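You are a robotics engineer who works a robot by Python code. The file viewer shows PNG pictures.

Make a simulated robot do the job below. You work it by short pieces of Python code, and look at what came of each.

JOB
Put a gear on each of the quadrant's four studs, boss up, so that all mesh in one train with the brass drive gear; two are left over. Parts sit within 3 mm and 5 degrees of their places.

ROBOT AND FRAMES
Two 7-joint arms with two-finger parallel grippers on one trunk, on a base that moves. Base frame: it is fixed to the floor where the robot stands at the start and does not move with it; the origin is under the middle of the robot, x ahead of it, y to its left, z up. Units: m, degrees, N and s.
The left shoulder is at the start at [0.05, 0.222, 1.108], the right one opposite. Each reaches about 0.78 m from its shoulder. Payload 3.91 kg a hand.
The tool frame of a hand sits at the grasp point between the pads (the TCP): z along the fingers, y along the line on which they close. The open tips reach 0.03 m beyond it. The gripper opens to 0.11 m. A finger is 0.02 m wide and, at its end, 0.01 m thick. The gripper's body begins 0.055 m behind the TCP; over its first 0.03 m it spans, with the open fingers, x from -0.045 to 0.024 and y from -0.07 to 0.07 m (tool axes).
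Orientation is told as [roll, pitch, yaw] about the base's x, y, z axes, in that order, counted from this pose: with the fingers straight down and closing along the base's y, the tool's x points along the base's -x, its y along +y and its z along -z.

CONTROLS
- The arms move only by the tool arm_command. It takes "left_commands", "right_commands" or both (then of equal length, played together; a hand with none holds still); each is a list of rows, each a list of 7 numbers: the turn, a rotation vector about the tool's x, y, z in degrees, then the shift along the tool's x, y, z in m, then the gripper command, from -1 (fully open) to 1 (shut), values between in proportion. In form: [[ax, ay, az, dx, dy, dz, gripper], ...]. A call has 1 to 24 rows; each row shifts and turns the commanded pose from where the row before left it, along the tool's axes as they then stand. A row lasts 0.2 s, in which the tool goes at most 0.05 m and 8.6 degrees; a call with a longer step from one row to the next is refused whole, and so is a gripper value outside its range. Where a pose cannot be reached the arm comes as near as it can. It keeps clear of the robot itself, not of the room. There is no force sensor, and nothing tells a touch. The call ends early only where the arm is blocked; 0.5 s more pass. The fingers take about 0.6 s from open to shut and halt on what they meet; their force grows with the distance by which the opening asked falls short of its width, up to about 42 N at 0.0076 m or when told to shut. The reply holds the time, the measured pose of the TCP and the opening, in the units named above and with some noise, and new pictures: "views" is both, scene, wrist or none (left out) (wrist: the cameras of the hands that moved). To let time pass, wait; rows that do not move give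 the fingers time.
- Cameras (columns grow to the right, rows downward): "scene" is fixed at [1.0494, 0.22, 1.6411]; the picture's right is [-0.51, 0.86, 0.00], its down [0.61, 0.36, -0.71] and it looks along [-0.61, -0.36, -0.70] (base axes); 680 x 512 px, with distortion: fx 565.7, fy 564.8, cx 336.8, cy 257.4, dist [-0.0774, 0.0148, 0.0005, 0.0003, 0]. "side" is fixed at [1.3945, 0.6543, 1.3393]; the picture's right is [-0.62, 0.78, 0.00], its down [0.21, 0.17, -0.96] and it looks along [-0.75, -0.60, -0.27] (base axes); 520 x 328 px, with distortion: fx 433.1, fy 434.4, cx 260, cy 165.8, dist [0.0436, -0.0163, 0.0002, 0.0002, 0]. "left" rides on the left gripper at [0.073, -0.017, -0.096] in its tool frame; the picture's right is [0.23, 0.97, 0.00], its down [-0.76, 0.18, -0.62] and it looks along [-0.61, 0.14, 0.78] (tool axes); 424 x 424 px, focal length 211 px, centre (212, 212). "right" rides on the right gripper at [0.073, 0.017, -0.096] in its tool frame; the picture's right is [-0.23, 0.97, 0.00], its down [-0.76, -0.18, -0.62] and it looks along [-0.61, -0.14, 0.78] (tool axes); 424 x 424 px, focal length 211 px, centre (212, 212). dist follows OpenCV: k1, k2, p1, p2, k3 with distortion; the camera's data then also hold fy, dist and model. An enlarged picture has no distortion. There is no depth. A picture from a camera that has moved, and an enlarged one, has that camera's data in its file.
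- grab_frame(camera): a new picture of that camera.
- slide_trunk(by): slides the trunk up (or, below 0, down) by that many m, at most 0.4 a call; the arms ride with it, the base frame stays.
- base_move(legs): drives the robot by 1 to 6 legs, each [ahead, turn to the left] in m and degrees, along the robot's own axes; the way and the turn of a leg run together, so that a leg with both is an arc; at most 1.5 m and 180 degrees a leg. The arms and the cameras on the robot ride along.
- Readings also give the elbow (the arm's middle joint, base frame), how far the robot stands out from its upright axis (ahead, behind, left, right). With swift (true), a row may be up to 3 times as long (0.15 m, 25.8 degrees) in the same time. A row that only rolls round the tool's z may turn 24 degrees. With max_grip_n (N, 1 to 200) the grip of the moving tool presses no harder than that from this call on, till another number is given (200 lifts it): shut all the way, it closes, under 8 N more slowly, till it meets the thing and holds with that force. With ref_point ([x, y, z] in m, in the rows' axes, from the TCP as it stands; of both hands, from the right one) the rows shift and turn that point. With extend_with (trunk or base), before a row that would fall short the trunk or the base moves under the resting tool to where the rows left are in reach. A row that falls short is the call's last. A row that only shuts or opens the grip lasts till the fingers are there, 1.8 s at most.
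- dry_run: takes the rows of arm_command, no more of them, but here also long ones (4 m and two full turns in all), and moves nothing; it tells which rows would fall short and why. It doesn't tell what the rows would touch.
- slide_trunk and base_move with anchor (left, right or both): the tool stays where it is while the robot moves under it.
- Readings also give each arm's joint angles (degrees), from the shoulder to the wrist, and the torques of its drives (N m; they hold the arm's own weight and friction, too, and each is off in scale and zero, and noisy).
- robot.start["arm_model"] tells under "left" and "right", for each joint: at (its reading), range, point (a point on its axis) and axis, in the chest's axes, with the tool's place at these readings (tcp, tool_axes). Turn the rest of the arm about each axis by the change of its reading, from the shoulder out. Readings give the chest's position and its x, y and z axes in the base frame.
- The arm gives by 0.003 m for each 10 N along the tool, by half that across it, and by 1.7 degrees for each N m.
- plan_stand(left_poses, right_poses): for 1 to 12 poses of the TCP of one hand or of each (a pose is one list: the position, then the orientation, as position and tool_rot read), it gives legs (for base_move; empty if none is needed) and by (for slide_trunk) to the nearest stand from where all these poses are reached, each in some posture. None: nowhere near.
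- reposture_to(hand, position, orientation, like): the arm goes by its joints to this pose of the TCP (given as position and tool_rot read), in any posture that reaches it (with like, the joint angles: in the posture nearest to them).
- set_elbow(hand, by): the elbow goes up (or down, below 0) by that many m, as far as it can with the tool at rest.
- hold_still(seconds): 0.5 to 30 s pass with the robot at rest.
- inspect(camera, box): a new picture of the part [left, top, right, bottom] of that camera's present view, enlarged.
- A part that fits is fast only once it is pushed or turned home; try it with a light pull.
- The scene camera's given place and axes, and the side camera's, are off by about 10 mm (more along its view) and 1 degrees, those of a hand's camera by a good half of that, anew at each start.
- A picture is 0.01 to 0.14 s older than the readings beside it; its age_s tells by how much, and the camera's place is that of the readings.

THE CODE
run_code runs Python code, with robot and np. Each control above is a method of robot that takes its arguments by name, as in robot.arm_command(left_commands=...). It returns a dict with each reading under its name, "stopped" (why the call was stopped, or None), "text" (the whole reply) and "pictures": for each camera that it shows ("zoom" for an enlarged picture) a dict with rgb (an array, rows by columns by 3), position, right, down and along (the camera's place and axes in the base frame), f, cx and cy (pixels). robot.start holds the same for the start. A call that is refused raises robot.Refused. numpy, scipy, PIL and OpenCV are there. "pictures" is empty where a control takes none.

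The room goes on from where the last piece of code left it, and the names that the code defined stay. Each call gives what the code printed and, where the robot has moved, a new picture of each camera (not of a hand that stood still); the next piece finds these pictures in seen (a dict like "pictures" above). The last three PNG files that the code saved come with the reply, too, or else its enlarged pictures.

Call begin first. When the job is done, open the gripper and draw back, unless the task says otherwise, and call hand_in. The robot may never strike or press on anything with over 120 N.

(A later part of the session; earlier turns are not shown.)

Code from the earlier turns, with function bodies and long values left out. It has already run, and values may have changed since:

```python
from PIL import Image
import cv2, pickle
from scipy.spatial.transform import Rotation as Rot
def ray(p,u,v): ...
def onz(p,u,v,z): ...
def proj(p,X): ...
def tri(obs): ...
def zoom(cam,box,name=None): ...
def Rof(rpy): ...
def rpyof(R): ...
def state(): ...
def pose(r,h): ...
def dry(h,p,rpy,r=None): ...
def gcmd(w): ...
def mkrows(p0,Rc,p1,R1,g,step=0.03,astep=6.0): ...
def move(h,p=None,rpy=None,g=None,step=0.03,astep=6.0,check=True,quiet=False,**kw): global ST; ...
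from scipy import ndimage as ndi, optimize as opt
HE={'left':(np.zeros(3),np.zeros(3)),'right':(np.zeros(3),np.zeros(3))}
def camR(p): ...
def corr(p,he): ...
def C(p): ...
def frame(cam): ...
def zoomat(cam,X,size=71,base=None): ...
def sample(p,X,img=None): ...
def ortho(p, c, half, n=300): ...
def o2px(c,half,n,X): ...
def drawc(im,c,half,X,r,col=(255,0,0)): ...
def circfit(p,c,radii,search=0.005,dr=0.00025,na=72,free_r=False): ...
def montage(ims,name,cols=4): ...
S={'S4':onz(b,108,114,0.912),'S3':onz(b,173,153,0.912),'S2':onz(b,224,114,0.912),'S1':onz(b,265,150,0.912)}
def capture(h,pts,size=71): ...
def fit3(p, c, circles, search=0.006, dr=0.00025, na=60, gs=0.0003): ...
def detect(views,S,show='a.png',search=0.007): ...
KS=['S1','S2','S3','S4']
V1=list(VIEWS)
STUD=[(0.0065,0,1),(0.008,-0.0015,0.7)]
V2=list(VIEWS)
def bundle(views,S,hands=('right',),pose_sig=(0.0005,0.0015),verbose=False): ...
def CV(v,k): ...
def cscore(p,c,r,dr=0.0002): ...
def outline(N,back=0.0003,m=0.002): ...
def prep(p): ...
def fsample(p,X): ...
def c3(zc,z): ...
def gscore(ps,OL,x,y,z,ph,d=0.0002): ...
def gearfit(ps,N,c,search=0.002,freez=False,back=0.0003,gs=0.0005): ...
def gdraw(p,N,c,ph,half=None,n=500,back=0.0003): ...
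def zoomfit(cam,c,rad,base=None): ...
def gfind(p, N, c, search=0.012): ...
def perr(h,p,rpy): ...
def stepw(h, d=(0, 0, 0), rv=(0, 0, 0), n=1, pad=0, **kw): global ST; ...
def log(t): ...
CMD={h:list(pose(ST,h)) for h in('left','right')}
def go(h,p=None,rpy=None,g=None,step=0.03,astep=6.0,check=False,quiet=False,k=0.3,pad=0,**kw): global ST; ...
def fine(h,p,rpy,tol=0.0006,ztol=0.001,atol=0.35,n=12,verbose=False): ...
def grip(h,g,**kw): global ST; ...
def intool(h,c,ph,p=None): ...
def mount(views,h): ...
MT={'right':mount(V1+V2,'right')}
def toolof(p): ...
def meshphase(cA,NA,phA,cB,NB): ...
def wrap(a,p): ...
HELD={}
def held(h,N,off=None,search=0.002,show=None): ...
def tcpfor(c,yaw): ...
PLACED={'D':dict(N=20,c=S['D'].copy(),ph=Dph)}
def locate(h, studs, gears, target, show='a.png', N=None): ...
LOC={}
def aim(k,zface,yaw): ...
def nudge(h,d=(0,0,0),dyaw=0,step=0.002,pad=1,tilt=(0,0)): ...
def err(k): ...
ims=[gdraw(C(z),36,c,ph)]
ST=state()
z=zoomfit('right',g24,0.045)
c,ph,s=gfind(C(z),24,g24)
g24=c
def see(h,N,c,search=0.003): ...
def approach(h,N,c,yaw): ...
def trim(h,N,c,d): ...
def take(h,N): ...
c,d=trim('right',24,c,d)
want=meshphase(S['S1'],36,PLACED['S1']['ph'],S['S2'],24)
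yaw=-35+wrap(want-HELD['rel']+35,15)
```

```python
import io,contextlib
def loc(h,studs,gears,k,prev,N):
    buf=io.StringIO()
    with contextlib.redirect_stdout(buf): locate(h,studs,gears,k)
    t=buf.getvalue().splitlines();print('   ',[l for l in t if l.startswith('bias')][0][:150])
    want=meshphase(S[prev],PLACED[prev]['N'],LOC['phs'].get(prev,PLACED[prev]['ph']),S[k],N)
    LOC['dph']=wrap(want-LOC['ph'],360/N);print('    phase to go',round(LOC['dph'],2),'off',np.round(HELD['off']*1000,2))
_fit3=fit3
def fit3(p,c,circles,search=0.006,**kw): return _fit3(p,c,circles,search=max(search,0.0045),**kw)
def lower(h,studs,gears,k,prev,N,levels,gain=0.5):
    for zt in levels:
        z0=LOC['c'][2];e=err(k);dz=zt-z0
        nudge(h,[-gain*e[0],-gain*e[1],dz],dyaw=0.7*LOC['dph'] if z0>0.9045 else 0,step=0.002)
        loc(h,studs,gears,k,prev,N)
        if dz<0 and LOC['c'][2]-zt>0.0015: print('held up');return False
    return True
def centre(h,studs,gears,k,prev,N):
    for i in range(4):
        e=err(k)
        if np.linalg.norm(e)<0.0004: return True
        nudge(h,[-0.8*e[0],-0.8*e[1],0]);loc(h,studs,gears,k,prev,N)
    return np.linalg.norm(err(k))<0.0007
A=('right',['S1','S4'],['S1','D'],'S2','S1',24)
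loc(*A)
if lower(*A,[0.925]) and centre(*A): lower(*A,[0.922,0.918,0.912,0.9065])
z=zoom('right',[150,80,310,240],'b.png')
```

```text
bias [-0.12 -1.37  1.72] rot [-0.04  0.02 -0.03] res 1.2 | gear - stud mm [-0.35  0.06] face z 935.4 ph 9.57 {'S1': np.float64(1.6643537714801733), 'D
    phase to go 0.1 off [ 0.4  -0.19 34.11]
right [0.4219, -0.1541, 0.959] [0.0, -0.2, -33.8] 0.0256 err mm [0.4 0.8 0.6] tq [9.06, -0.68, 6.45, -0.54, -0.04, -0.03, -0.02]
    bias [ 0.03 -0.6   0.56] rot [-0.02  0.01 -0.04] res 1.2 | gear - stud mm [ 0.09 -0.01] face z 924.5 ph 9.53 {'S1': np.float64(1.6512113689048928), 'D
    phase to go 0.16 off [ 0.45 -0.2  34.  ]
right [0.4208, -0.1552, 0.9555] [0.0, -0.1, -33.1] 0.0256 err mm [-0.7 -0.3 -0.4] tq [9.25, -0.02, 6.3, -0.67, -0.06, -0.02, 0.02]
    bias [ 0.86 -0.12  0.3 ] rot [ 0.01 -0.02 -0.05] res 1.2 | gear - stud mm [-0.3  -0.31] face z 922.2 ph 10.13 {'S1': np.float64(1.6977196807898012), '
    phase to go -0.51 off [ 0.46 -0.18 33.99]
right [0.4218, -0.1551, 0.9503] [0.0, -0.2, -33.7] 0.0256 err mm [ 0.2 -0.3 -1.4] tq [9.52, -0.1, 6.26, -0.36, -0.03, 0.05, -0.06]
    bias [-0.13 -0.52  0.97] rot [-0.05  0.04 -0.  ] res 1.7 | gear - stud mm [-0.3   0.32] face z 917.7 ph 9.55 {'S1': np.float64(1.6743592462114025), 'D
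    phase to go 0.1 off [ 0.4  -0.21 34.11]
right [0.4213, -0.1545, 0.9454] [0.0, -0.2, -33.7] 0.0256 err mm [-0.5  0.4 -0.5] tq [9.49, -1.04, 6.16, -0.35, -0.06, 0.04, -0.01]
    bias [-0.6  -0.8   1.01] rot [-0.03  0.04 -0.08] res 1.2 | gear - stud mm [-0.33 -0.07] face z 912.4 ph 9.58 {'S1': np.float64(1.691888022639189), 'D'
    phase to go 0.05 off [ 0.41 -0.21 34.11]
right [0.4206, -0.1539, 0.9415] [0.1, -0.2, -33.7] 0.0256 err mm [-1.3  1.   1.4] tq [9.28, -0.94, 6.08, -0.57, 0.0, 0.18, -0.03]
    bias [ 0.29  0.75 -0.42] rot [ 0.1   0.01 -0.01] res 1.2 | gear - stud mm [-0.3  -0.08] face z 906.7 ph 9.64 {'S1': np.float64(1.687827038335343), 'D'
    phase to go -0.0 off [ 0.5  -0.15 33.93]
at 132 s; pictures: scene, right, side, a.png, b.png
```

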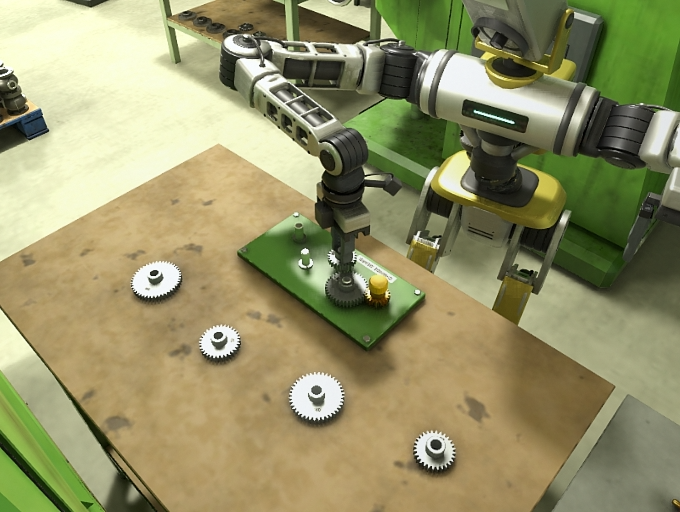

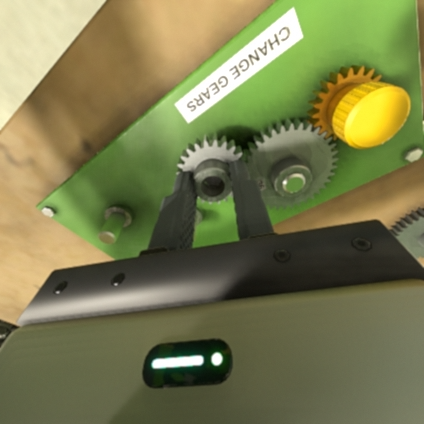

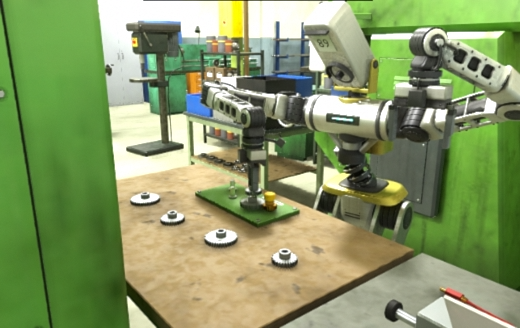

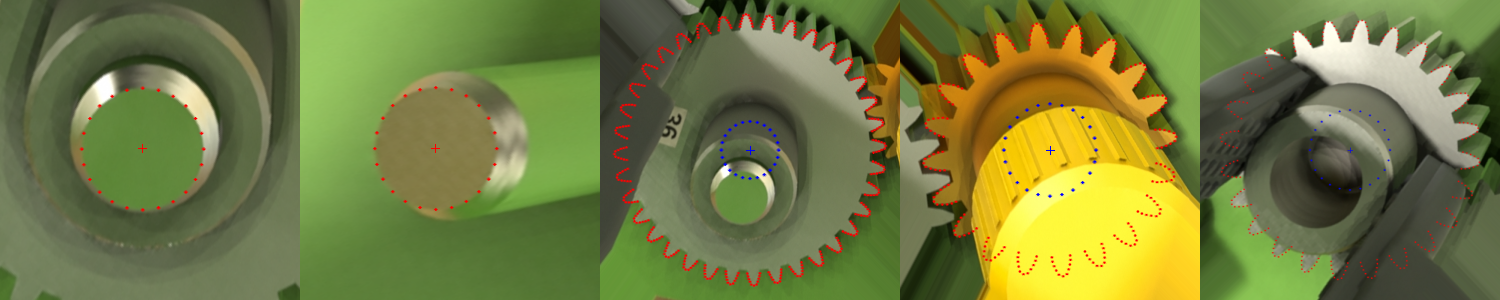

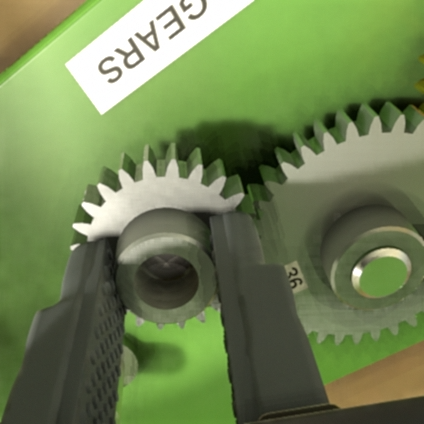

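```python
ok=lower(*A,[0.9025,0.899,0.8945,0.8913],gain=0.3)
print(ok)
z=zoom('right',[150,80,310,240],'b.png')
```

```text
right [0.4222, -0.1532, 0.9354] [0.0, -0.2, -33.7] 0.0256 err mm [ 0.2  1.7 -0.5] tq [9.75, -0.53, 6.26, -0.45, 0.01, 0.06, 0.0]
    bias [0.07 0.36 0.35] rot [0.01 0.03 0.02] res 1.6 | gear - stud mm [-0.24 -0.15] face z 901.9 ph 9.6 {'S1': np.float64(1.6971838079814134), 'D': np.f
    phase to go 0.02 off [ 0.49 -0.17 33.95]
right [0.4209, -0.1554, 0.9331] [0.0, -0.2, -33.7] 0.0256 err mm [-1.2 -0.6  0.1] tq [9.49, -0.63, 6.4, -0.43, -0.05, 0.04, -0.01]
    bias [0.36 0.01 0.04] rot [-0.    0.03  0.03] res 1.8 | gear - stud mm [-0.11 -0.26] face z 899.6 ph 9.62 {'S1': np.float64(1.6926286413485225), 'D': 
    phase to go 0.01 off [ 0.52 -0.16 33.92]
right [0.4211, -0.1555, 0.9286] [0.0, -0.2, -33.7] 0.0256 err mm [-1.  -0.8  0.8] tq [9.33, 0.34, 6.43, -0.27, -0.07, 0.0, -0.04]
    bias [-0.24 -0.5   0.8 ] rot [-0.02  0.03 -0.02] res 1.4 | gear - stud mm [0.36 0.15] face z 894.4 ph 9.59 {'S1': np.float64(1.6624094653079815), 'D':
    phase to go 0.08 off [ 0.41 -0.2  34.08]
right [0.4231, -0.1552, 0.9261] [0.0, -0.2, -33.7] 0.0256 err mm [ 1.1 -0.4  1.4] tq [8.78, -0.47, 5.94, -0.5, -0.12, 0.0, -0.02]
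    bias [-0.76 -0.87 -0.27] rot [-0.01  0.07 -0.02] res 1.5 | gear - stud mm [0.35 0.06] face z 891.1 ph 9.57 {'S1': np.float64(1.650188073793663), 'D': 
    phase to go 0.12 off [ 0.46 -0.19 34.01]
True
at 136 s; pictures: scene, right, side, a.png, b.png
```

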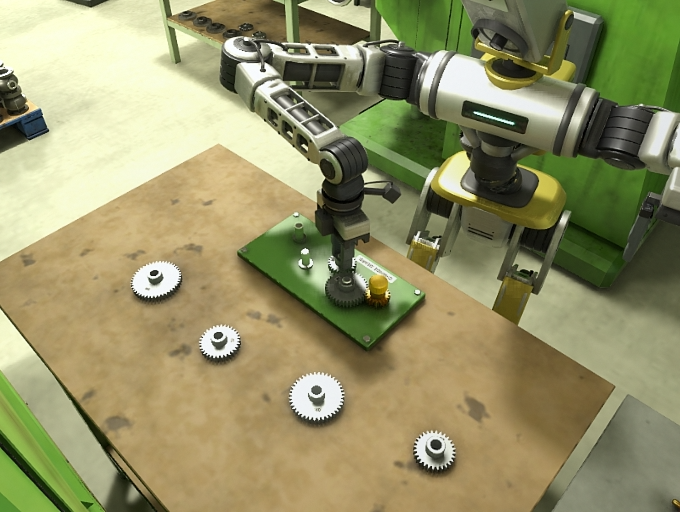

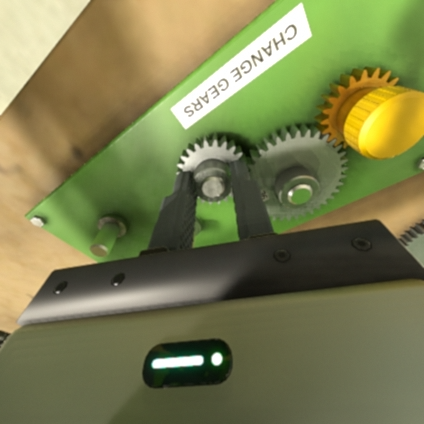

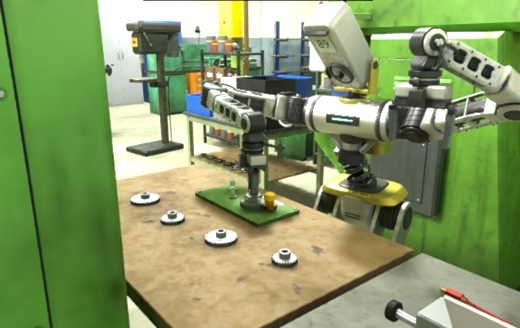

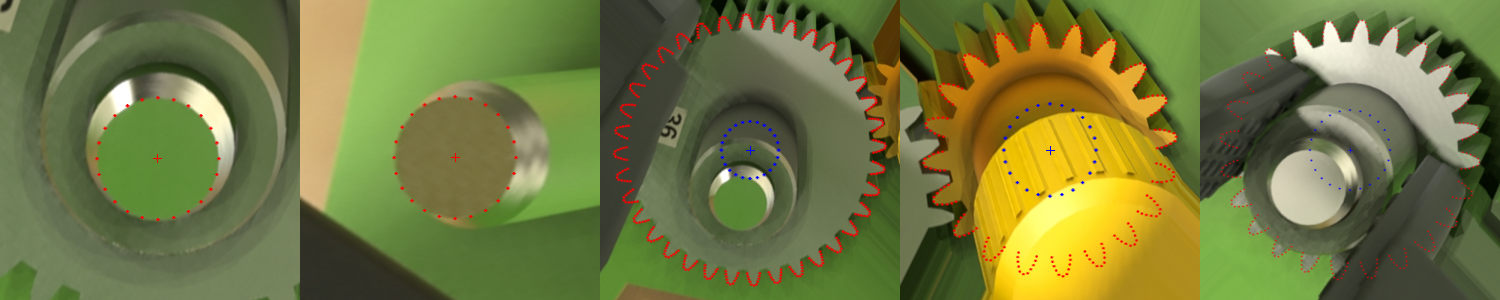

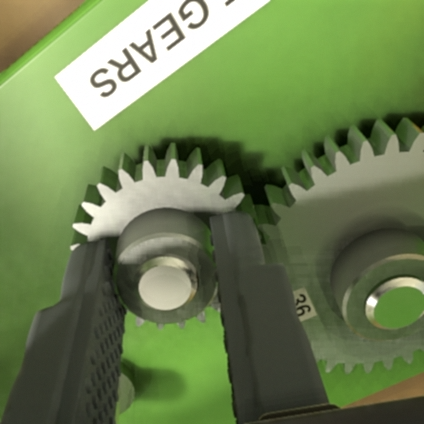

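```python
def release(h,k,N):
    grip(h,gcmd(0.040))
    nudge(h,[0,0,0.03],step=0.006)
    nudge(h,[0,0,0.045],step=0.015)
    z=zoomfit(h,[*S[k][:2],0.891],N*0.001+0.02)
    c,ph,s=gearfit([C(z)],N,[*S[k][:2],0.891],search=0.0025,freez=True,back=0.0005);print(np.round(c*1000,1),ph,s)
    PLACED[k]=dict(N=N,c=np.array([*S[k][:2],0.8911]),ph=ph)
    return gdraw(C(z),N,c,ph,half=N*0.001+0.018)
ims=[release('right','S2',24)]
g44=np.array([0.611,-0.44,0.871])
go('right',[0.60,-0.435,1.0],[0,0,-45],g=gcmd(0.05),step=0.025,check=True,k=0.2,pad=1)
z=zoomfit('right',g44,0.065)
c,ph,s=gfind(C(z),44,g44);print(c,ph,s);ims.append(gdraw(C(z),44,c,ph));g44=c
montage(ims,'a.png',2)
print(ST['right_joint angles'],dry('right',[c[0],c[1],0.903],[0,0,-45])['text'])
```

```text
grip 0.0398 [0.4225, -0.1546, 0.9254] [0.0, -0.2, -33.7] None
right [0.4216, -0.1554, 0.9549] [0.0, -0.2, -33.7] 0.0398 err mm [-0.4 -0.6  0.2] tq [9.36, -0.41, 5.86, -0.57, 0.03, 0.09, -0.06]
right [0.4206, -0.1562, 0.9996] [0.0, -0.2, -33.7] 0.0398 err mm [-1.4 -1.4 -0.1] tq [8.53, -1.54, 5.51, -1.31, -0.07, 0.02, -0.08]
[ 421.1 -155.2  891.5] 9.53291771476458 11.262676097702707
right [0.6023, -0.433, 0.9992] [-0.2, -0.1, -44.9] 0.0499 err mm [ 2.3  2.  -0.8] tq [12.59, -1.44, 4.35, -0.11, -0.09, -0.06, 0.02]
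[ 0.61547921 -0.4364736   0.87045056] 1.6385181504069912 8.968991836468637
[105.1, 45.4, -103.4, 47.8, -80.6, 95.3, -133.7] every row is in reach
at 143 s; pictures: scene, right, side, a.png
```

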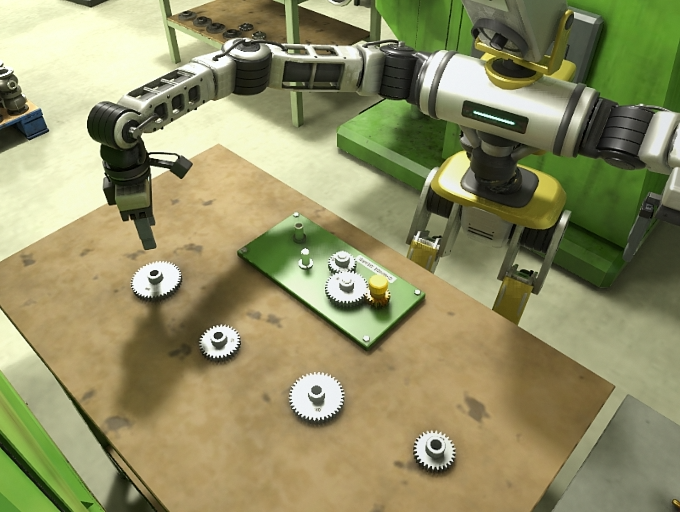

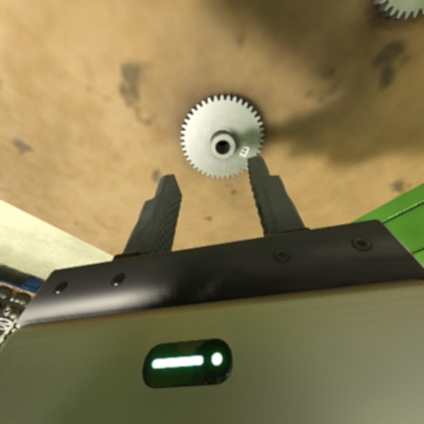

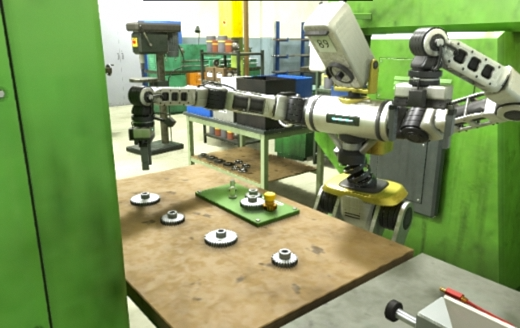

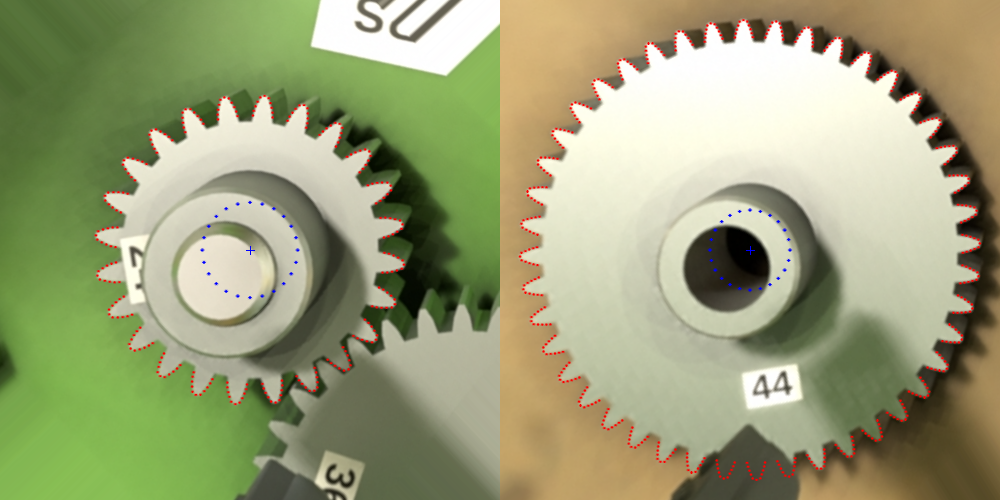

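```python
go('right',[g44[0],g44[1],0.98],[0,0,-45],step=0.015,k=0.2,check=True)
c,d=approach('right',44,g44,-45)
c,d=trim('right',44,c,d)
print(ST['right_joint angles'])
```

```text
right [0.6156, -0.4364, 0.9792] [-0.1, -0.1, -44.9] 0.0499 err mm [ 0.1  0.1 -0.8] tq [13.08, -0.98, 4.22, -0.37, -0.06, 0.0, 0.04]
right [0.6154, -0.4368, 0.942] [-0.2, -0.2, -44.9] 0.0499 err mm [-0.1 -0.3  0. ] tq [12.78, -0.72, 4.43, -0.34, -0.02, -0.01, 0.01]
gear 44 [ 614.6 -436.2  869.6] ph 1.81 score 8.7 gear - tcp [ 5.000e-01 -6.000e-02 -7.189e+01] rpy [ -0.16  -0.06 -44.77]
right [0.6166, -0.4369, 0.9138] [-0.2, 0.0, -44.8] 0.0499 err mm [ 0.6 -0.3 -0.3] tq [12.21, -0.77, 4.41, -0.63, 0.05, -0.02, -0.03]
gear 44 [ 616.8 -436.8  871.1] ph 1.82 score 8.1 gear - tcp [ -0.59   0.6  -43.19] rpy [-2.000e-01 -3.000e-02 -4.479e+01]
right [0.6152, -0.4364, 0.9051] [-0.1, -0.1, -44.7] 0.0499 err mm [-0.2 -0.4  0.7] tq [12.1, 0.08, 4.06, -0.31, -0.03, 0.0, 0.0]
gear 44 [ 615.5 -436.9  871.1] ph 1.78 score 8.1 gear - tcp [ 1.400e-01 -3.000e-02 -3.402e+01] rpy [ -0.11  -0.1  -44.8 ]
[94.4, 43.3, -104.9, 43.6, -79.3, 84.2, -135.9]
at 147 s; pictures: scene, right, side, a.png
```

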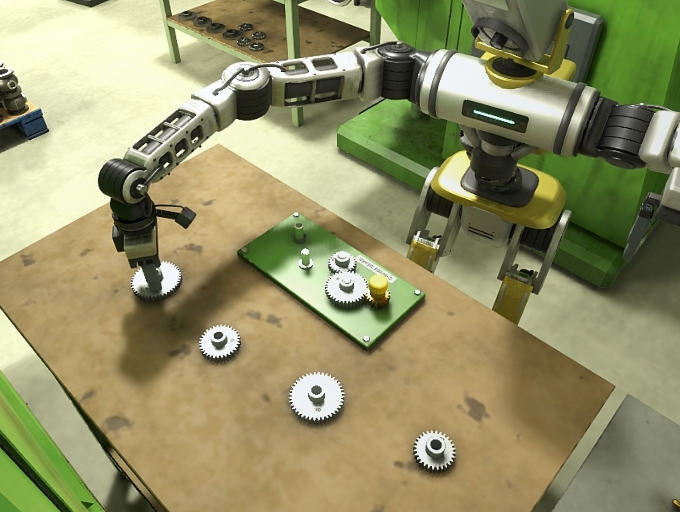

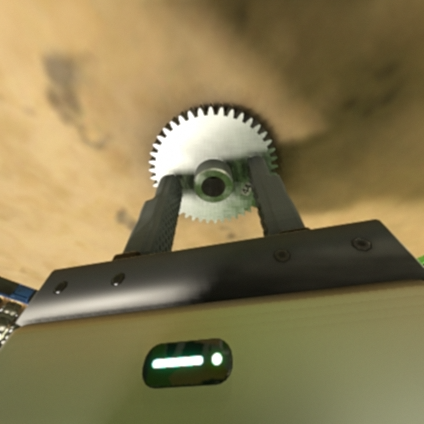

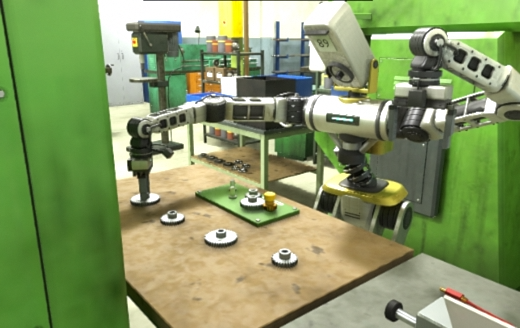

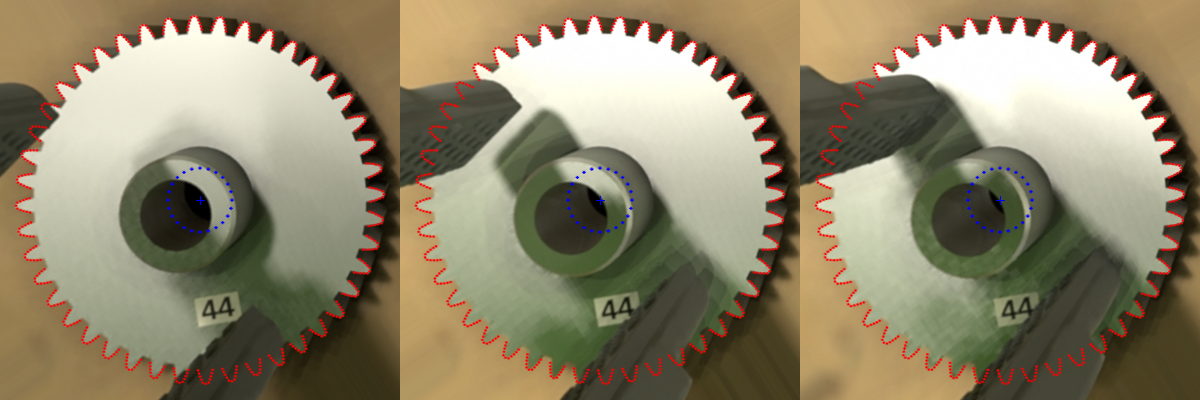

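```python
im=take('right',44)
assert 0.024<ST['right_grip_width']<0.028 and abs(HELD['off'][2]-0.0337)<0.002
nudge('right',[-0.01,0.005,0.07],step=0.012)
want=meshphase(S['S2'],24,PLACED['S2']['ph'],S['S3'],44)
yaw=-35+wrap(want-HELD['rel']+35,360/44);print(want,yaw)
go('right',tcpfor([*S['S3'][:2],0.962],yaw),[0,0,yaw],step=0.018,check=True,k=0.2,pad=1)
go('right',tcpfor([*S['S3'][:2],0.935],yaw),[0,0,yaw],step=0.007,k=0.2,pad=1)
locate('right',['S1','S2','S4'],['S2','S1'],'S3')
```

```text
grip 0.0337 [0.615, -0.4365, 0.9048] [-0.1, -0.1, -44.7] None
grip 0.0265 [0.6151, -0.4365, 0.9048] [-0.1, -0.1, -44.7] None
right [0.6167, -0.4361, 0.9242] [-0.2, 0.0, -44.9] 0.0265 err mm [ 1.3 -0.1 -0.2] tq [15.2, -1.42, 5.71, -1.03, 0.09, 0.13, -0.04]
held [ 615.98 -436.79  890.53] ph 1.69 score 7.6 off [-0.24 -0.16 33.87] rel 5.61
right [0.6035, -0.4305, 0.9937] [-0.2, 0.0, -44.8] 0.0265 err mm [-1.9  0.5 -0.7] tq [15.54, -1.51, 5.93, -0.55, -0.05, 0.03, 0.02]
1.4876106335466286 -36.85303625060337
right [0.4483, -0.2166, 0.9956] [0.1, -0.3, -37.1] 0.0265 err mm [ 0.9  0.6 -0.3] tq [10.59, -1.64, 7.8, -1.47, 0.08, -0.01, -0.08]
right [0.4487, -0.2174, 0.9691] [0.1, 0.1, -36.9] 0.0265 err mm [ 1.3 -0.2  0.2] tq [10.65, -1.84, 7.61, -1.28, 0.05, 0.1, -0.04]
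  S1 seen-model mm [ 2.8  -0.24] 7.7
  S2 seen-model mm [ 2.72 -0.17] 7.6
  S4 seen-model mm [2.96 0.03] 9.2
  S2 seen-model mm [2.52 1.23] ph 13.34 5.9
  S1 seen-model mm [2.14 1.11] ph 4.25 4.6
held [ 450.23 -218.28  934.7 ] ph 1.45 score 7.7 off [-0.26 -0.23 33.92] rel 5.49
bias [-2.81 -0.18 -0.09] rot [-0.08 -0.03 -0.16] res 10.6 | gear - stud mm [-0.03 -0.96] face z 934.6 ph 1.29 {'S2': np.float64(13.174735781212396), 'S1': np.float64(4.084773226196982)}
tool(cam)-ST [ 1.35 -0.63 -0.48] [  0.23  -0.05 -36.78]
at 157 s; pictures: scene, right, side, a.png
```

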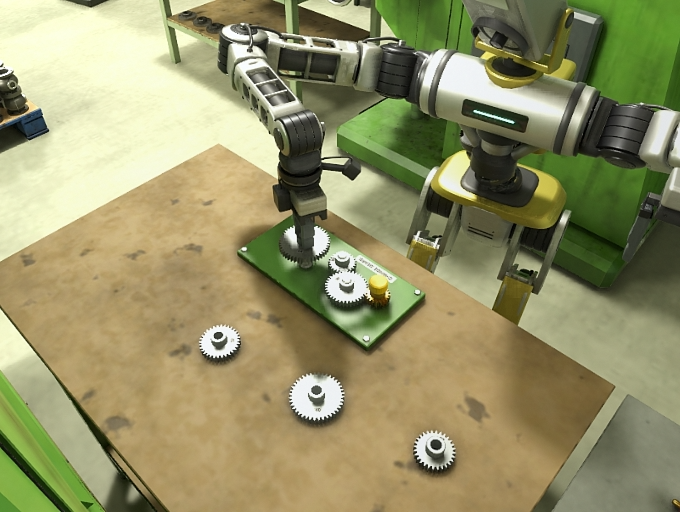

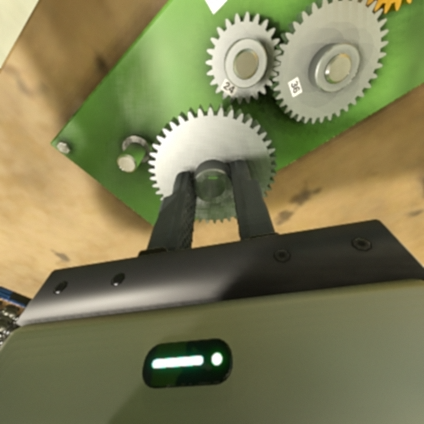

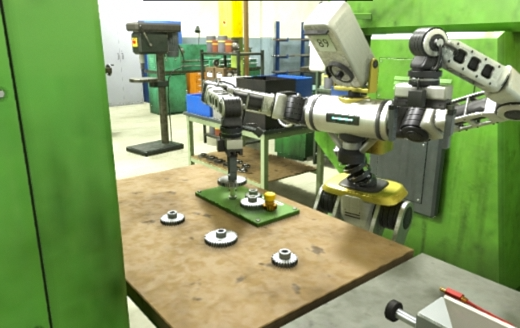

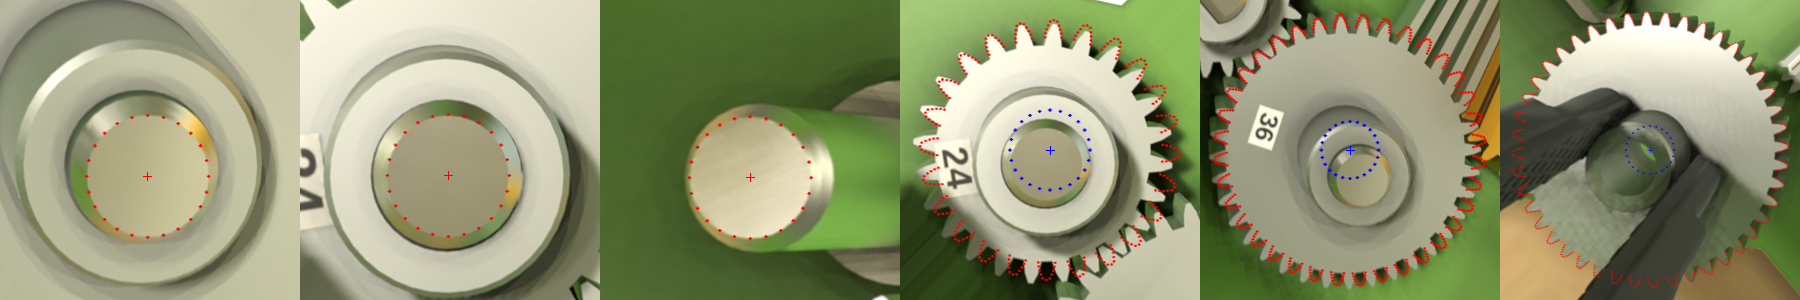

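```python
def locate(h,studs,gears,target,show='a.png',N=None):
    b=frame(h);obs=[];ims=[];phs={};offs={}
    for k in studs:
        z=zoomat(h,S[k],base=b)
        if z is None: continue
        X,s=fit3(C(z),S[k],STUD,search=0.005);offs[k]=X-S[k]
        obs.append((k,C(z),proj(C(z),X)[0],S[k],0.0001));im=ortho(C(z),S[k],0.016,300);drawc(im,S[k],0.016,X,0.0065);ims.append(im)
        print(' ',k,'seen-model mm',np.round((X-S[k])[:2]*1000,2),round(s,1))
    for k in gears:
        g=PLACED[k];c0=g['c']+offs.get(k,np.mean(list(offs.values()),0));z=zoomfit(h,c0,g['N']*0.001+0.005,base=b)
        X,ph,s=gearfit([C(z)],g['N'],c0,search=0.0015,back=0.0005)
        obs.append((k,C(z),proj(C(z),X)[0],g['c'],0.0003));ims.append(gdraw(C(z),g['N'],X,ph,n=300));phs[k]=ph
        print(' ',k,'seen-model mm',np.round((X-g['c'])[:2]*1000,2),'ph',round(ph,2),round(s,1))
    im=held(h,HELD['N'],search=0.001);ims.append(cv2.resize(im,(300,300),interpolation=cv2.INTER_AREA))
    piv=np.array(b['position'])
    def T(x,X): return Rot.from_rotvec(x[:3]).apply(X-piv)+piv+x[3:]
    def res(x):
        r=[]
        for k,z,uv,X,sg in obs:
            o,d=ray(z,*uv);o=T(x,o);d=Rot.from_rotvec(x[:3]).apply(d);Y=o+d*(X[2]-o[2])/d[2]
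            r+=list((Y-X)[:2]/sg)
        return np.array(r+list(x[:3]/0.002)+list(x[3:]/0.0012))
    o=opt.least_squares(res,np.zeros(6),x_scale=0.001);x=o.x
    c=T(x,HELD['c']);dyaw=np.degrees(x[2]);ph=HELD['ph']+dyaw
    LOC.update(bias=c-HELD['c'],c=c,ph=ph,phs={k:v+dyaw for k,v in phs.items()},dyaw=dyaw,tool=toolof(HELD['z']),res=np.abs(o.fun[:-6]).max())
    print('bias',np.round(LOC['bias']*1000,2),'res',np.round(LOC['res'],1),'| gear - stud mm',np.round((c-S[target])[:2]*1000,2),'face z',round(c[2]*1000,1),'ph',round(ph,2),{k:round(float(v),2) for k,v in LOC['phs'].items()})
    if show: montage(ims,show,len(ims))
    assert LOC['res']<4,'bad fit'
A=('right',['S1','S2','S4'],['S2'],'S3','S2',44)
loc(*A)
if lower(*A,[0.9255],gain=0.8): print(centre(*A))
```

```text
bias [-2.87  0.31  0.32] res 1.1 | gear - stud mm [-0.11 -0.45] face z 935.1 ph 1.4 {'S2': 9.56}
    phase to go 0.07 off [-0.24 -0.24 33.87]
right [0.4475, -0.2173, 0.9594] [0.1, 0.1, -36.9] 0.0265 err mm [-0.2 -0.4  0.1] tq [10.61, -1.55, 7.83, -0.59, 0.0, 0.03, -0.01]
    bias [ 0.23 -0.56  1.01] res 1.1 | gear - stud mm [ 0.15 -0.04] face z 926.1 ph 1.4 {'S2': 9.56}
    phase to go 0.07 off [-0.2  -0.2  33.79]
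True
at 158 s; pictures: scene, right, side, a.png
```

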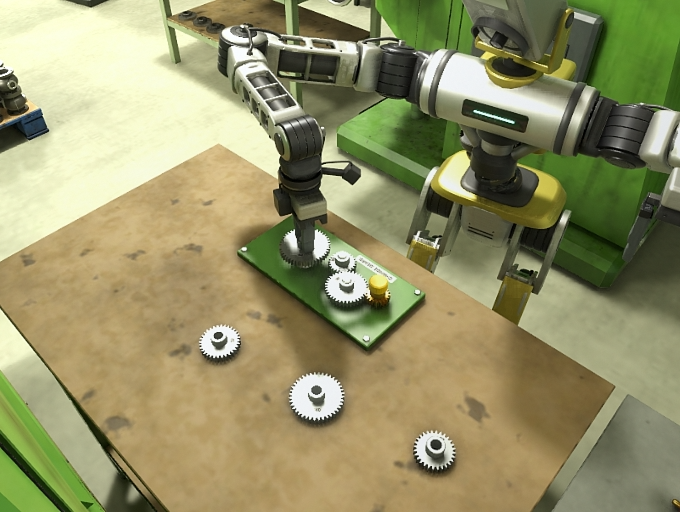

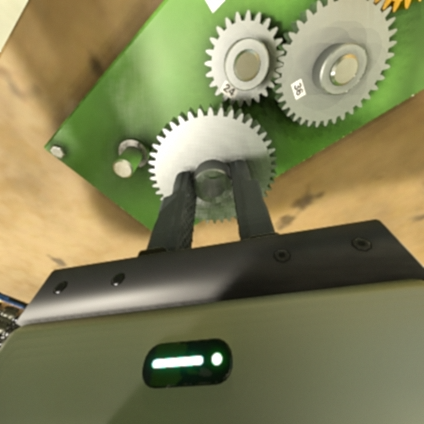

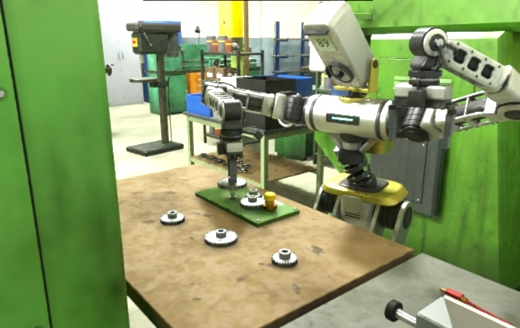

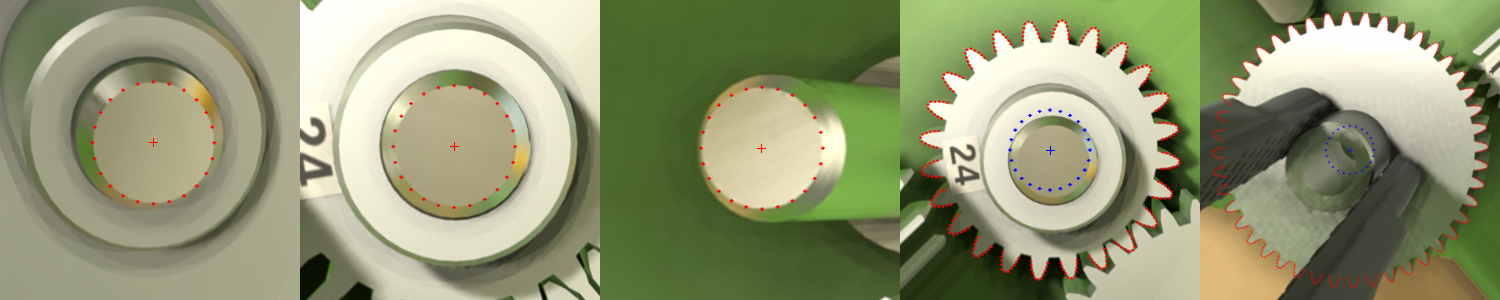

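```python
ok=lower(*A,[0.922,0.918,0.912,0.9065])
if ok and abs(LOC['dph'])<0.35:
    ok=lower(*A,[0.9025,0.899,0.8945,0.8913],gain=0.3)
print(ok)
z=zoom('right',[140,20,330,230],'b.png')
```

```text
right [0.4485, -0.217, 0.955] [0.1, 0.1, -36.7] 0.0265 err mm [ 0.9 -0.1 -0.3] tq [10.61, -0.82, 7.51, -0.84, 0.01, 0.02, -0.04]
    bias [-1.18  0.25  0.6 ] res 1.1 | gear - stud mm [0.43 0.36] face z 921.4 ph 1.45 {'S2': 9.55}
    phase to go 0.03 off [-0.2 -0.2 33.8]
right [0.4485, -0.2181, 0.9523] [0.1, 0.1, -36.7] 0.0265 err mm [ 1.1 -1.   0.4] tq [10.63, -0.94, 7.58, -0.95, 0.0, -0.01, -0.03]
    bias [-0.36  0.61  0.77] res 1.0 | gear - stud mm [-0.41  0.08] face z 918.7 ph 1.44 {'S2': 9.59}
    phase to go 0.02 off [-0.22 -0.21 33.82]
right [0.4483, -0.2171, 0.945] [0.1, 0.1, -36.7] 0.0265 err mm [ 0.7  0.  -0.2] tq [10.65, -1.24, 7.73, -0.87, -0.17, 0.07, 0.03]
    bias [ 0.   -0.03  1.1 ] res 1.1 | gear - stud mm [ 0.12 -0.14] face z 912.0 ph 1.43 {'S2': 9.61}
    phase to go 0.01 off [-0.18 -0.2  33.74]
right [0.4477, -0.2172, 0.9398] [0.1, 0.1, -36.7] 0.0265 err mm [ 0.1 -0.2  0.1] tq [10.81, -1.31, 7.59, -0.85, -0.14, 0.07, -0.03]
    bias [-0.28 -0.39  1.73] res 1.1 | gear - stud mm [ 0.23 -0.06] face z 906.8 ph 1.45 {'S2': 9.59}
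    phase to go 0.01 off [-0.23 -0.18 33.82]
right [0.4465, -0.2178, 0.9354] [0.1, 0.1, -36.7] 0.0265 err mm [-1.  -0.8  0.1] tq [10.53, -1.09, 7.43, -0.61, -0.15, 0.14, 0.02]
    bias [-0.25 -0.86  0.51] res 1.1 | gear - stud mm [ 0.21 -0.03] face z 902.3 ph 1.46 {'S2': 9.59}
    phase to go 0.0 off [-0.19 -0.18 33.78]
right [0.4473, -0.2177, 0.9333] [0.1, 0.1, -36.7] 0.0265 err mm [-0.1 -0.7  1.3] tq [10.36, -0.88, 7.63, -0.43, -0.2, 0.06, 0.04]
    bias [ 1.23 -0.01  0.16] res 1.1 | gear - stud mm [ 0.14 -0.04] face z 899.3 ph 1.45 {'S2': 9.56}
    phase to go 0.02 off [-0.17 -0.18 33.72]
right [0.4473, -0.2173, 0.9279] [0.4, 0.1, -36.8] 0.0265 err mm [-0.1 -0.3  0.7] tq [10.22, -0.56, 7.15, -0.3, -0.04, 0.52, 0.02]
    bias [-0.6  -0.31  1.75] res 1.1 | gear - stud mm [-0.12 -0.2 ] face z 894.4 ph 1.39 {'S2': 9.59}
    phase to go 0.06 off [-0.22 -0.2  33.84]
right [0.4469, -0.2172, 0.9255] [0.1, -0.1, -36.7] 0.0265 err mm [-0.5 -0.3  1.3] tq [9.74, -1.3, 6.64, -0.65, -0.1, 0.14, 0.0]
    bias [ 0.03  0.44 -0.82] res 1.4 | gear - stud mm [-0.02 -0.25] face z 891.4 ph 1.42 {'S2': 9.54}
    phase to go 0.07 off [-0.21 -0.17 33.79]
True
at 165 s; pictures: scene, right, side, a.png, b.png
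```

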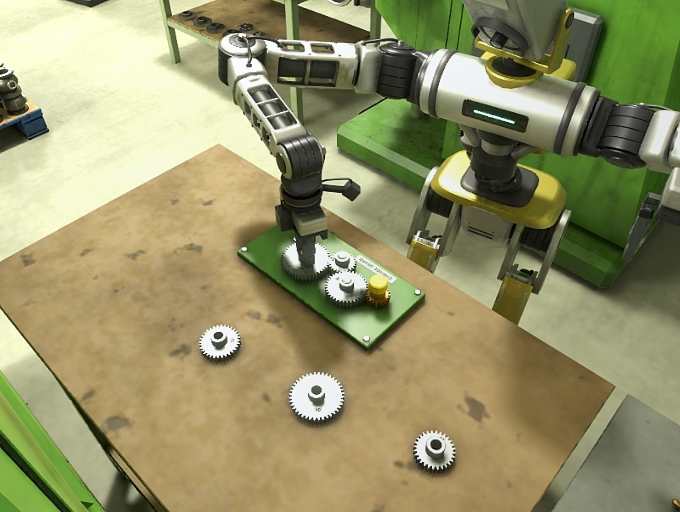

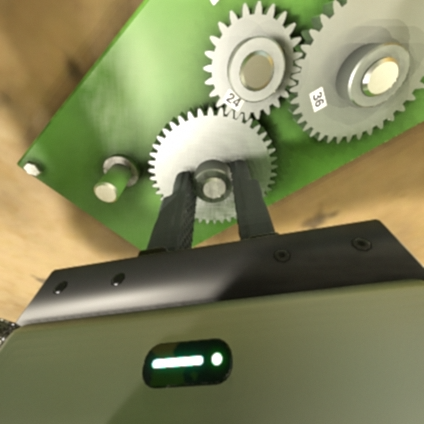

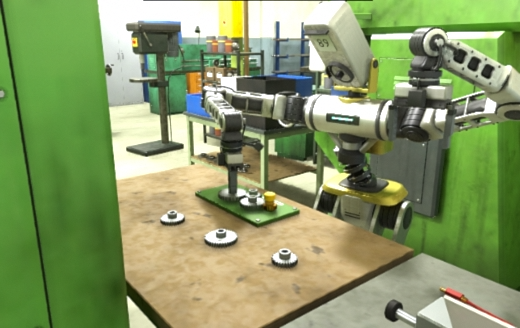

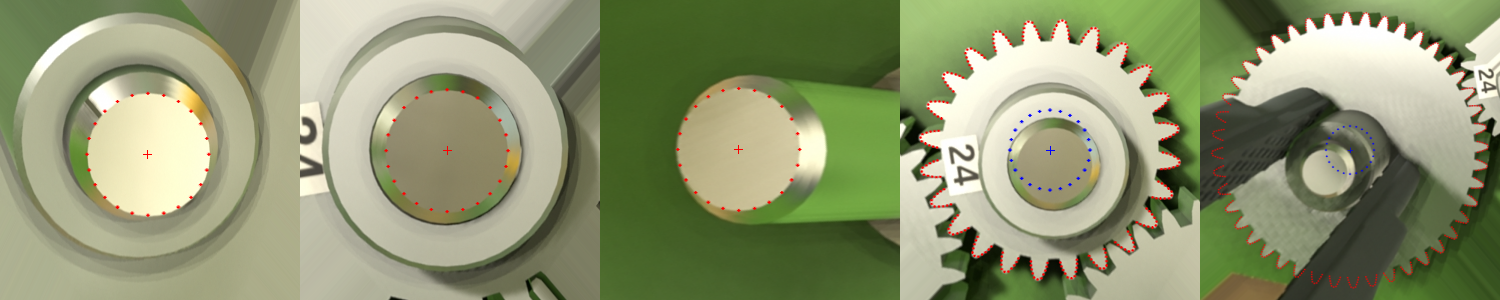

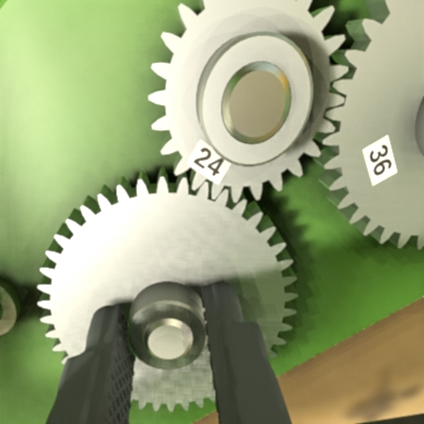

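```python
Image.fromarray(release('right','S3',44)).save('b.png')
go('right',[0.42,-0.45,1.08],[0,0,-40],step=0.03,check=True,k=0.2)
CMD['left']=list(pose(ST,'left'))
VIEWS=[]
SS={k:S[k] for k in KS}
for p,rpy in [([0.50,-0.05,1.06],[0,0,-30]),([0.47,-0.12,1.01],[0,0,-20]),([0.46,-0.13,1.0],[0,0,-70]),([0.48,-0.12,1.05],[0,0,30]),([0.45,-0.11,1.0],[0,0,-110]),([0.46,-0.1,1.03],[0,15,-40]),([0.5,-0.08,0.99],[0,0,0])]:
    try:
        go('left',p,rpy,astep=8,check=True,k=0.2,pad=1);v=capture('left',SS);print(list(v['z']),ST['left_joint angles'])
    except RuntimeError as e: print(p,rpy,e)
detect(VIEWS,S,search=0.009)
```

```text
grip 0.0405 [0.4474, -0.2176, 0.923] [0.1, 0.0, -36.7] None
right [0.4487, -0.2179, 0.9556] [0.1, 0.0, -36.7] 0.0405 err mm [ 1.3 -1.   1.4] tq [8.48, -1.2, 6.02, -0.16, -0.06, -0.08, 0.02]
right [0.4469, -0.2189, 0.9994] [0.1, 0.0, -36.7] 0.0405 err mm [-0.5 -2.   0.2] tq [9.04, -1.52, 5.97, -0.55, -0.05, 0.07, 0.02]
[ 446.8 -217.9  892.4] 1.4930432098715902 9.934044648879546
right [0.4199, -0.4527, 1.0814] [0.3, 0.0, -40.1] 0.0405 err mm [-0.1 -2.7  1.4] tq [6.15, -5.85, 5.82, -0.07, -0.08, 0.06, 0.01]
left [0.5004, -0.049, 1.0624] [-0.5, 0.1, -29.9] 0.1099 err mm [0.4 1.  2.4] tq [14.95, 1.68, 5.42, -1.86, 0.02, 0.02, 0.04]
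['S1', 'S2', 'S3'] [114.8, 1.2, -97.9, 69.2, 116.1, -92.1, 37.0]
left [0.4725, -0.12, 1.0099] [0.2, 0.0, -20.0] 0.1099 err mm [ 2.5  0.  -0.1] tq [13.53, 2.33, 5.17, -1.9, 0.08, -0.01, -0.04]
['S1', 'S2', 'S3'] [111.9, -10.2, -101.1, 65.6, 115.7, -86.1, 52.9]
left [0.4614, -0.1313, 1.0009] [0.0, 0.0, -69.8] 0.1099 err mm [ 1.4 -1.3  0.9] tq [13.35, 1.21, 5.39, -1.91, 0.06, -0.14, 0.03]
['S1', 'S2', 'S3', 'S4'] [108.3, -11.0, -97.1, 66.6, 110.7, -87.6, 6.2]
left [0.4813, -0.119, 1.0502] [0.0, -0.1, 30.2] 0.1099 err mm [1.3 1.  0.2] tq [13.17, 2.53, 4.46, -3.04, 0.18, -0.14, 0.05]
['S1', 'S2', 'S3'] [118.4, -12.1, -104.9, 59.8, 124.3, -87.3, 97.7]
left [0.4507, -0.1099, 0.9998] [-0.1, -0.2, -110.1] 0.1099 err mm [ 0.7  0.1 -0.2] tq [13.52, 0.7, 6.08, -1.62, 0.06, -0.17, -0.03]
['S1', 'S2', 'S3'] [106.0, -5.9, -93.2, 74.6, 106.8, -89.5, -30.0]
left [0.4608, -0.0998, 1.0301] [-0.1, 14.9, -39.9] 0.1099 err mm [0.8 0.2 0.1] tq [13.74, 2.47, 4.47, -2.03, 0.16, -0.24, -0.05]
['S1', 'S2', 'S3', 'S4'] [110.0, -14.9, -98.9, 52.9, 120.8, -104.0, 27.5]
left [0.5008, -0.0797, 0.9897] [0.2, 0.1, 0.0] 0.1099 err mm [ 0.8  0.3 -0.3] tq [15.23, 1.75, 4.94, -2.09, 0.01, 0.02, 0.05]
['S1', 'S3'] [111.8, -4.7, -107.1, 68.6, 117.3, -81.8, 68.1]
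at 188 s; pictures: scene, right, left, side, b.png, a.png
```

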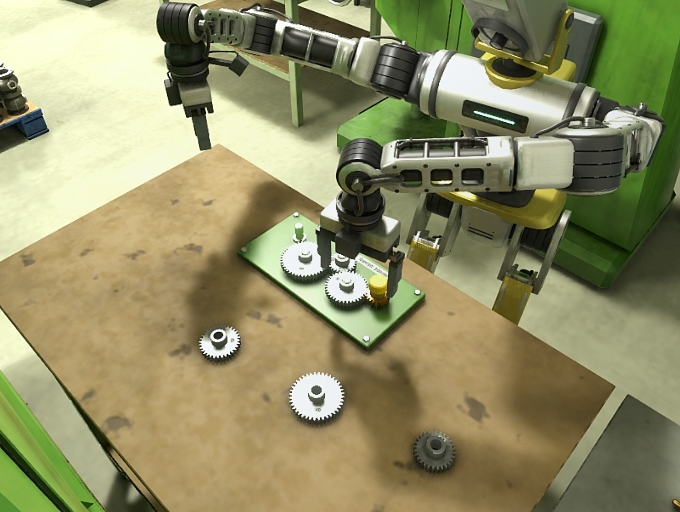

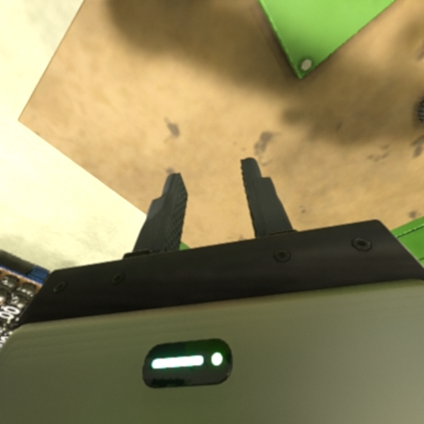

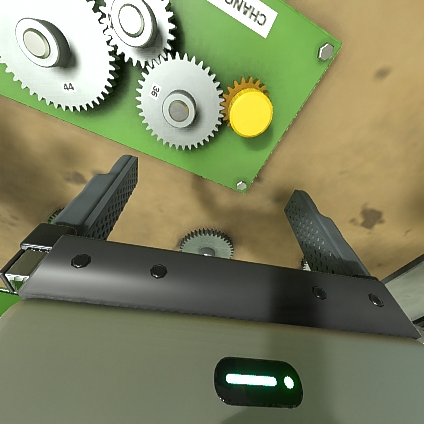

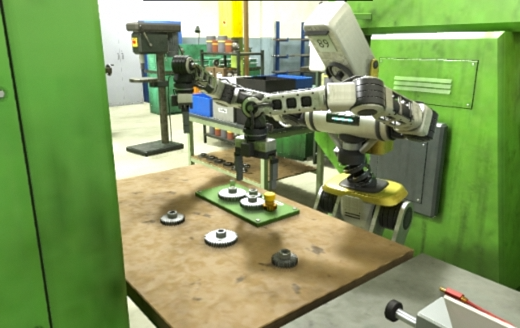

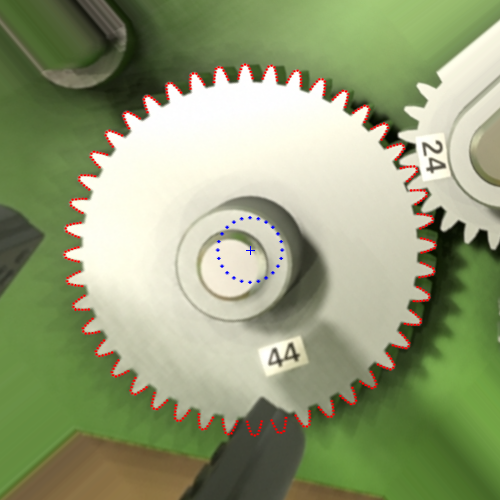

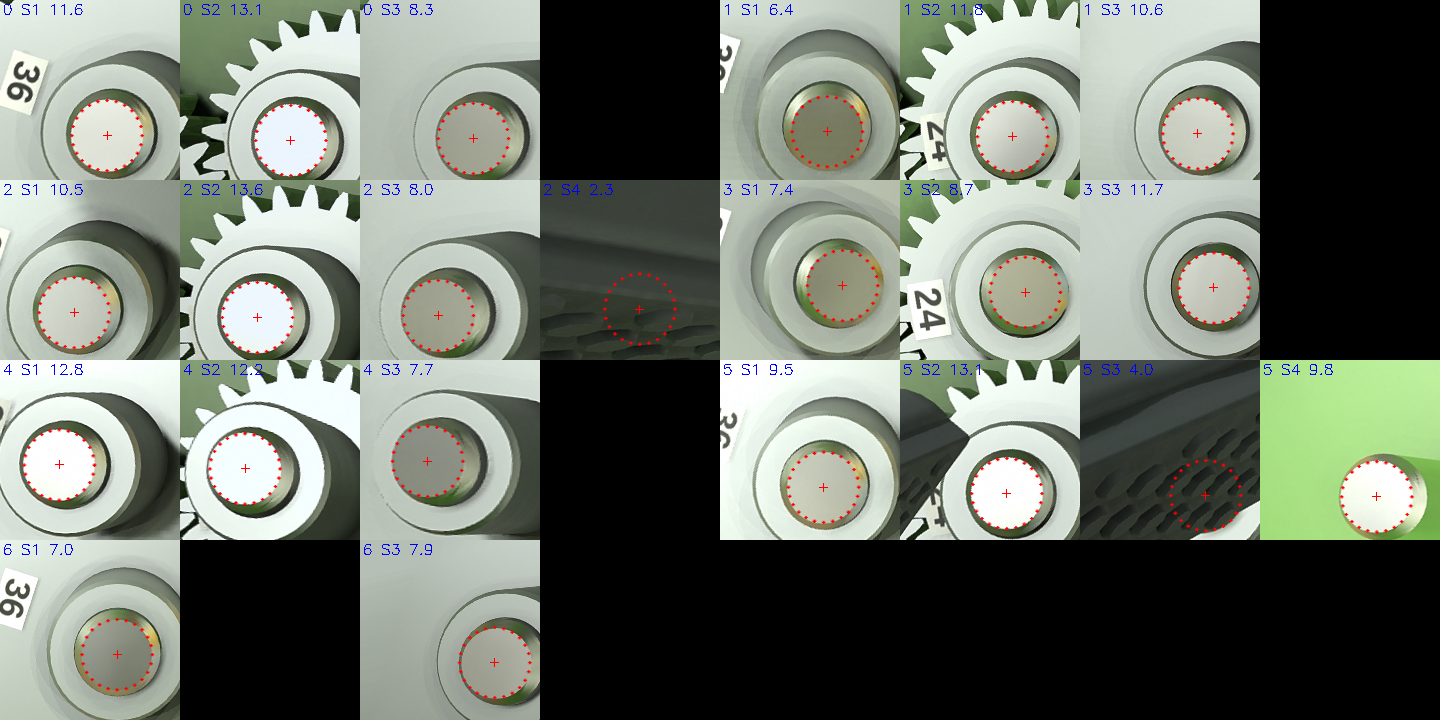

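```python
del VIEWS[2]['uv']['S4'],VIEWS[5]['uv']['S3']
V3=list(VIEWS)
P,he=bundle(V1+V2+V3,S,hands=('right','left'),pose_sig=(0.0007,0.0015))
print({k:np.round(x*1000,2).tolist() for k,x in P.items()})
for h in he: print(h,np.degrees(he[h][0]),he[h][1]*1000)
HE['left']=he['left']
MT['left']=(MT['right'][0]*[1,-1,1],mount(V3,'left')[1]);print(mount(V3,'left'))
g28=np.array([0.667,0.14,0.871])
go('left',[0.56,0.05,1.0],[0,0,0],g=gcmd(0.05),check=True,k=0.2)
go('left',[0.65,0.14,0.98],[0,0,0],step=0.02,check=True,k=0.2,pad=1)
z=zoomfit('left',g28,0.05)
c,ph,s=gfind(C(z),28,g28);print(c,ph,s);g28=c
Image.fromarray(gdraw(C(z),28,c,ph)).save('a.png')
print(ST['left_joint angles'],dry('left',[c[0],c[1],0.903],[0,0,0])['text'],dry('left',[c[0],c[1],0.95],[0,0,0])['text'])
```

```text
rms mm 0.025768111734465336 sd mm [0.23 0.23 0.2  0.2  0.25 0.21 0.34 0.25 0.97 1.   1.71 2.1  0.28 0.63
 0.77 1.57 1.9  2.27 0.43 0.73 0.82]
{'S1': [468.77, -118.22, 909.0], 'S2': [421.31, -154.9, 909.0], 'S3': [447.5, -217.64, 909.0], 'S4': [394.58, -266.43, 909.0]}
right [ 0.07825489 -0.06256758 -0.11796437] [-0.5071518   3.95587208 -4.98604069]
left [0.74948452 0.21125926 0.33592772] [-5.0938483  -0.08591372 -7.18062851]
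(array([ 0.07285711, -0.01658888, -0.09542172]), array([[ 2.27723398e-01, -7.60825846e-01, -6.07689136e-01],
       [ 9.73725594e-01,  1.78395691e-01,  1.41539553e-01],
       [ 7.22173234e-04, -6.23954332e-01,  7.81460472e-01]]))
left [0.5611, 0.0509, 0.9988] [-0.2, 0.2, 0.1] 0.05 err mm [ 1.1  0.9 -1.2] tq [16.17, -0.31, 5.34, -1.91, 0.02, -0.19, 0.06]
left [0.6517, 0.1397, 0.9811] [-0.1, 0.2, 0.2] 0.05 err mm [ 1.7 -0.3  1.1] tq [17.55, -0.49, 3.69, -1.44, 0.0, 0.01, 0.05]
[0.65960145 0.13753589 0.87125213] 6.766070419233215 9.762177904365352
[103.1, 11.4, -109.1, 42.1, 110.9, -88.8, 28.6] every row is in reach every row is in reach
at 192 s; pictures: scene, left, side, a.png
```

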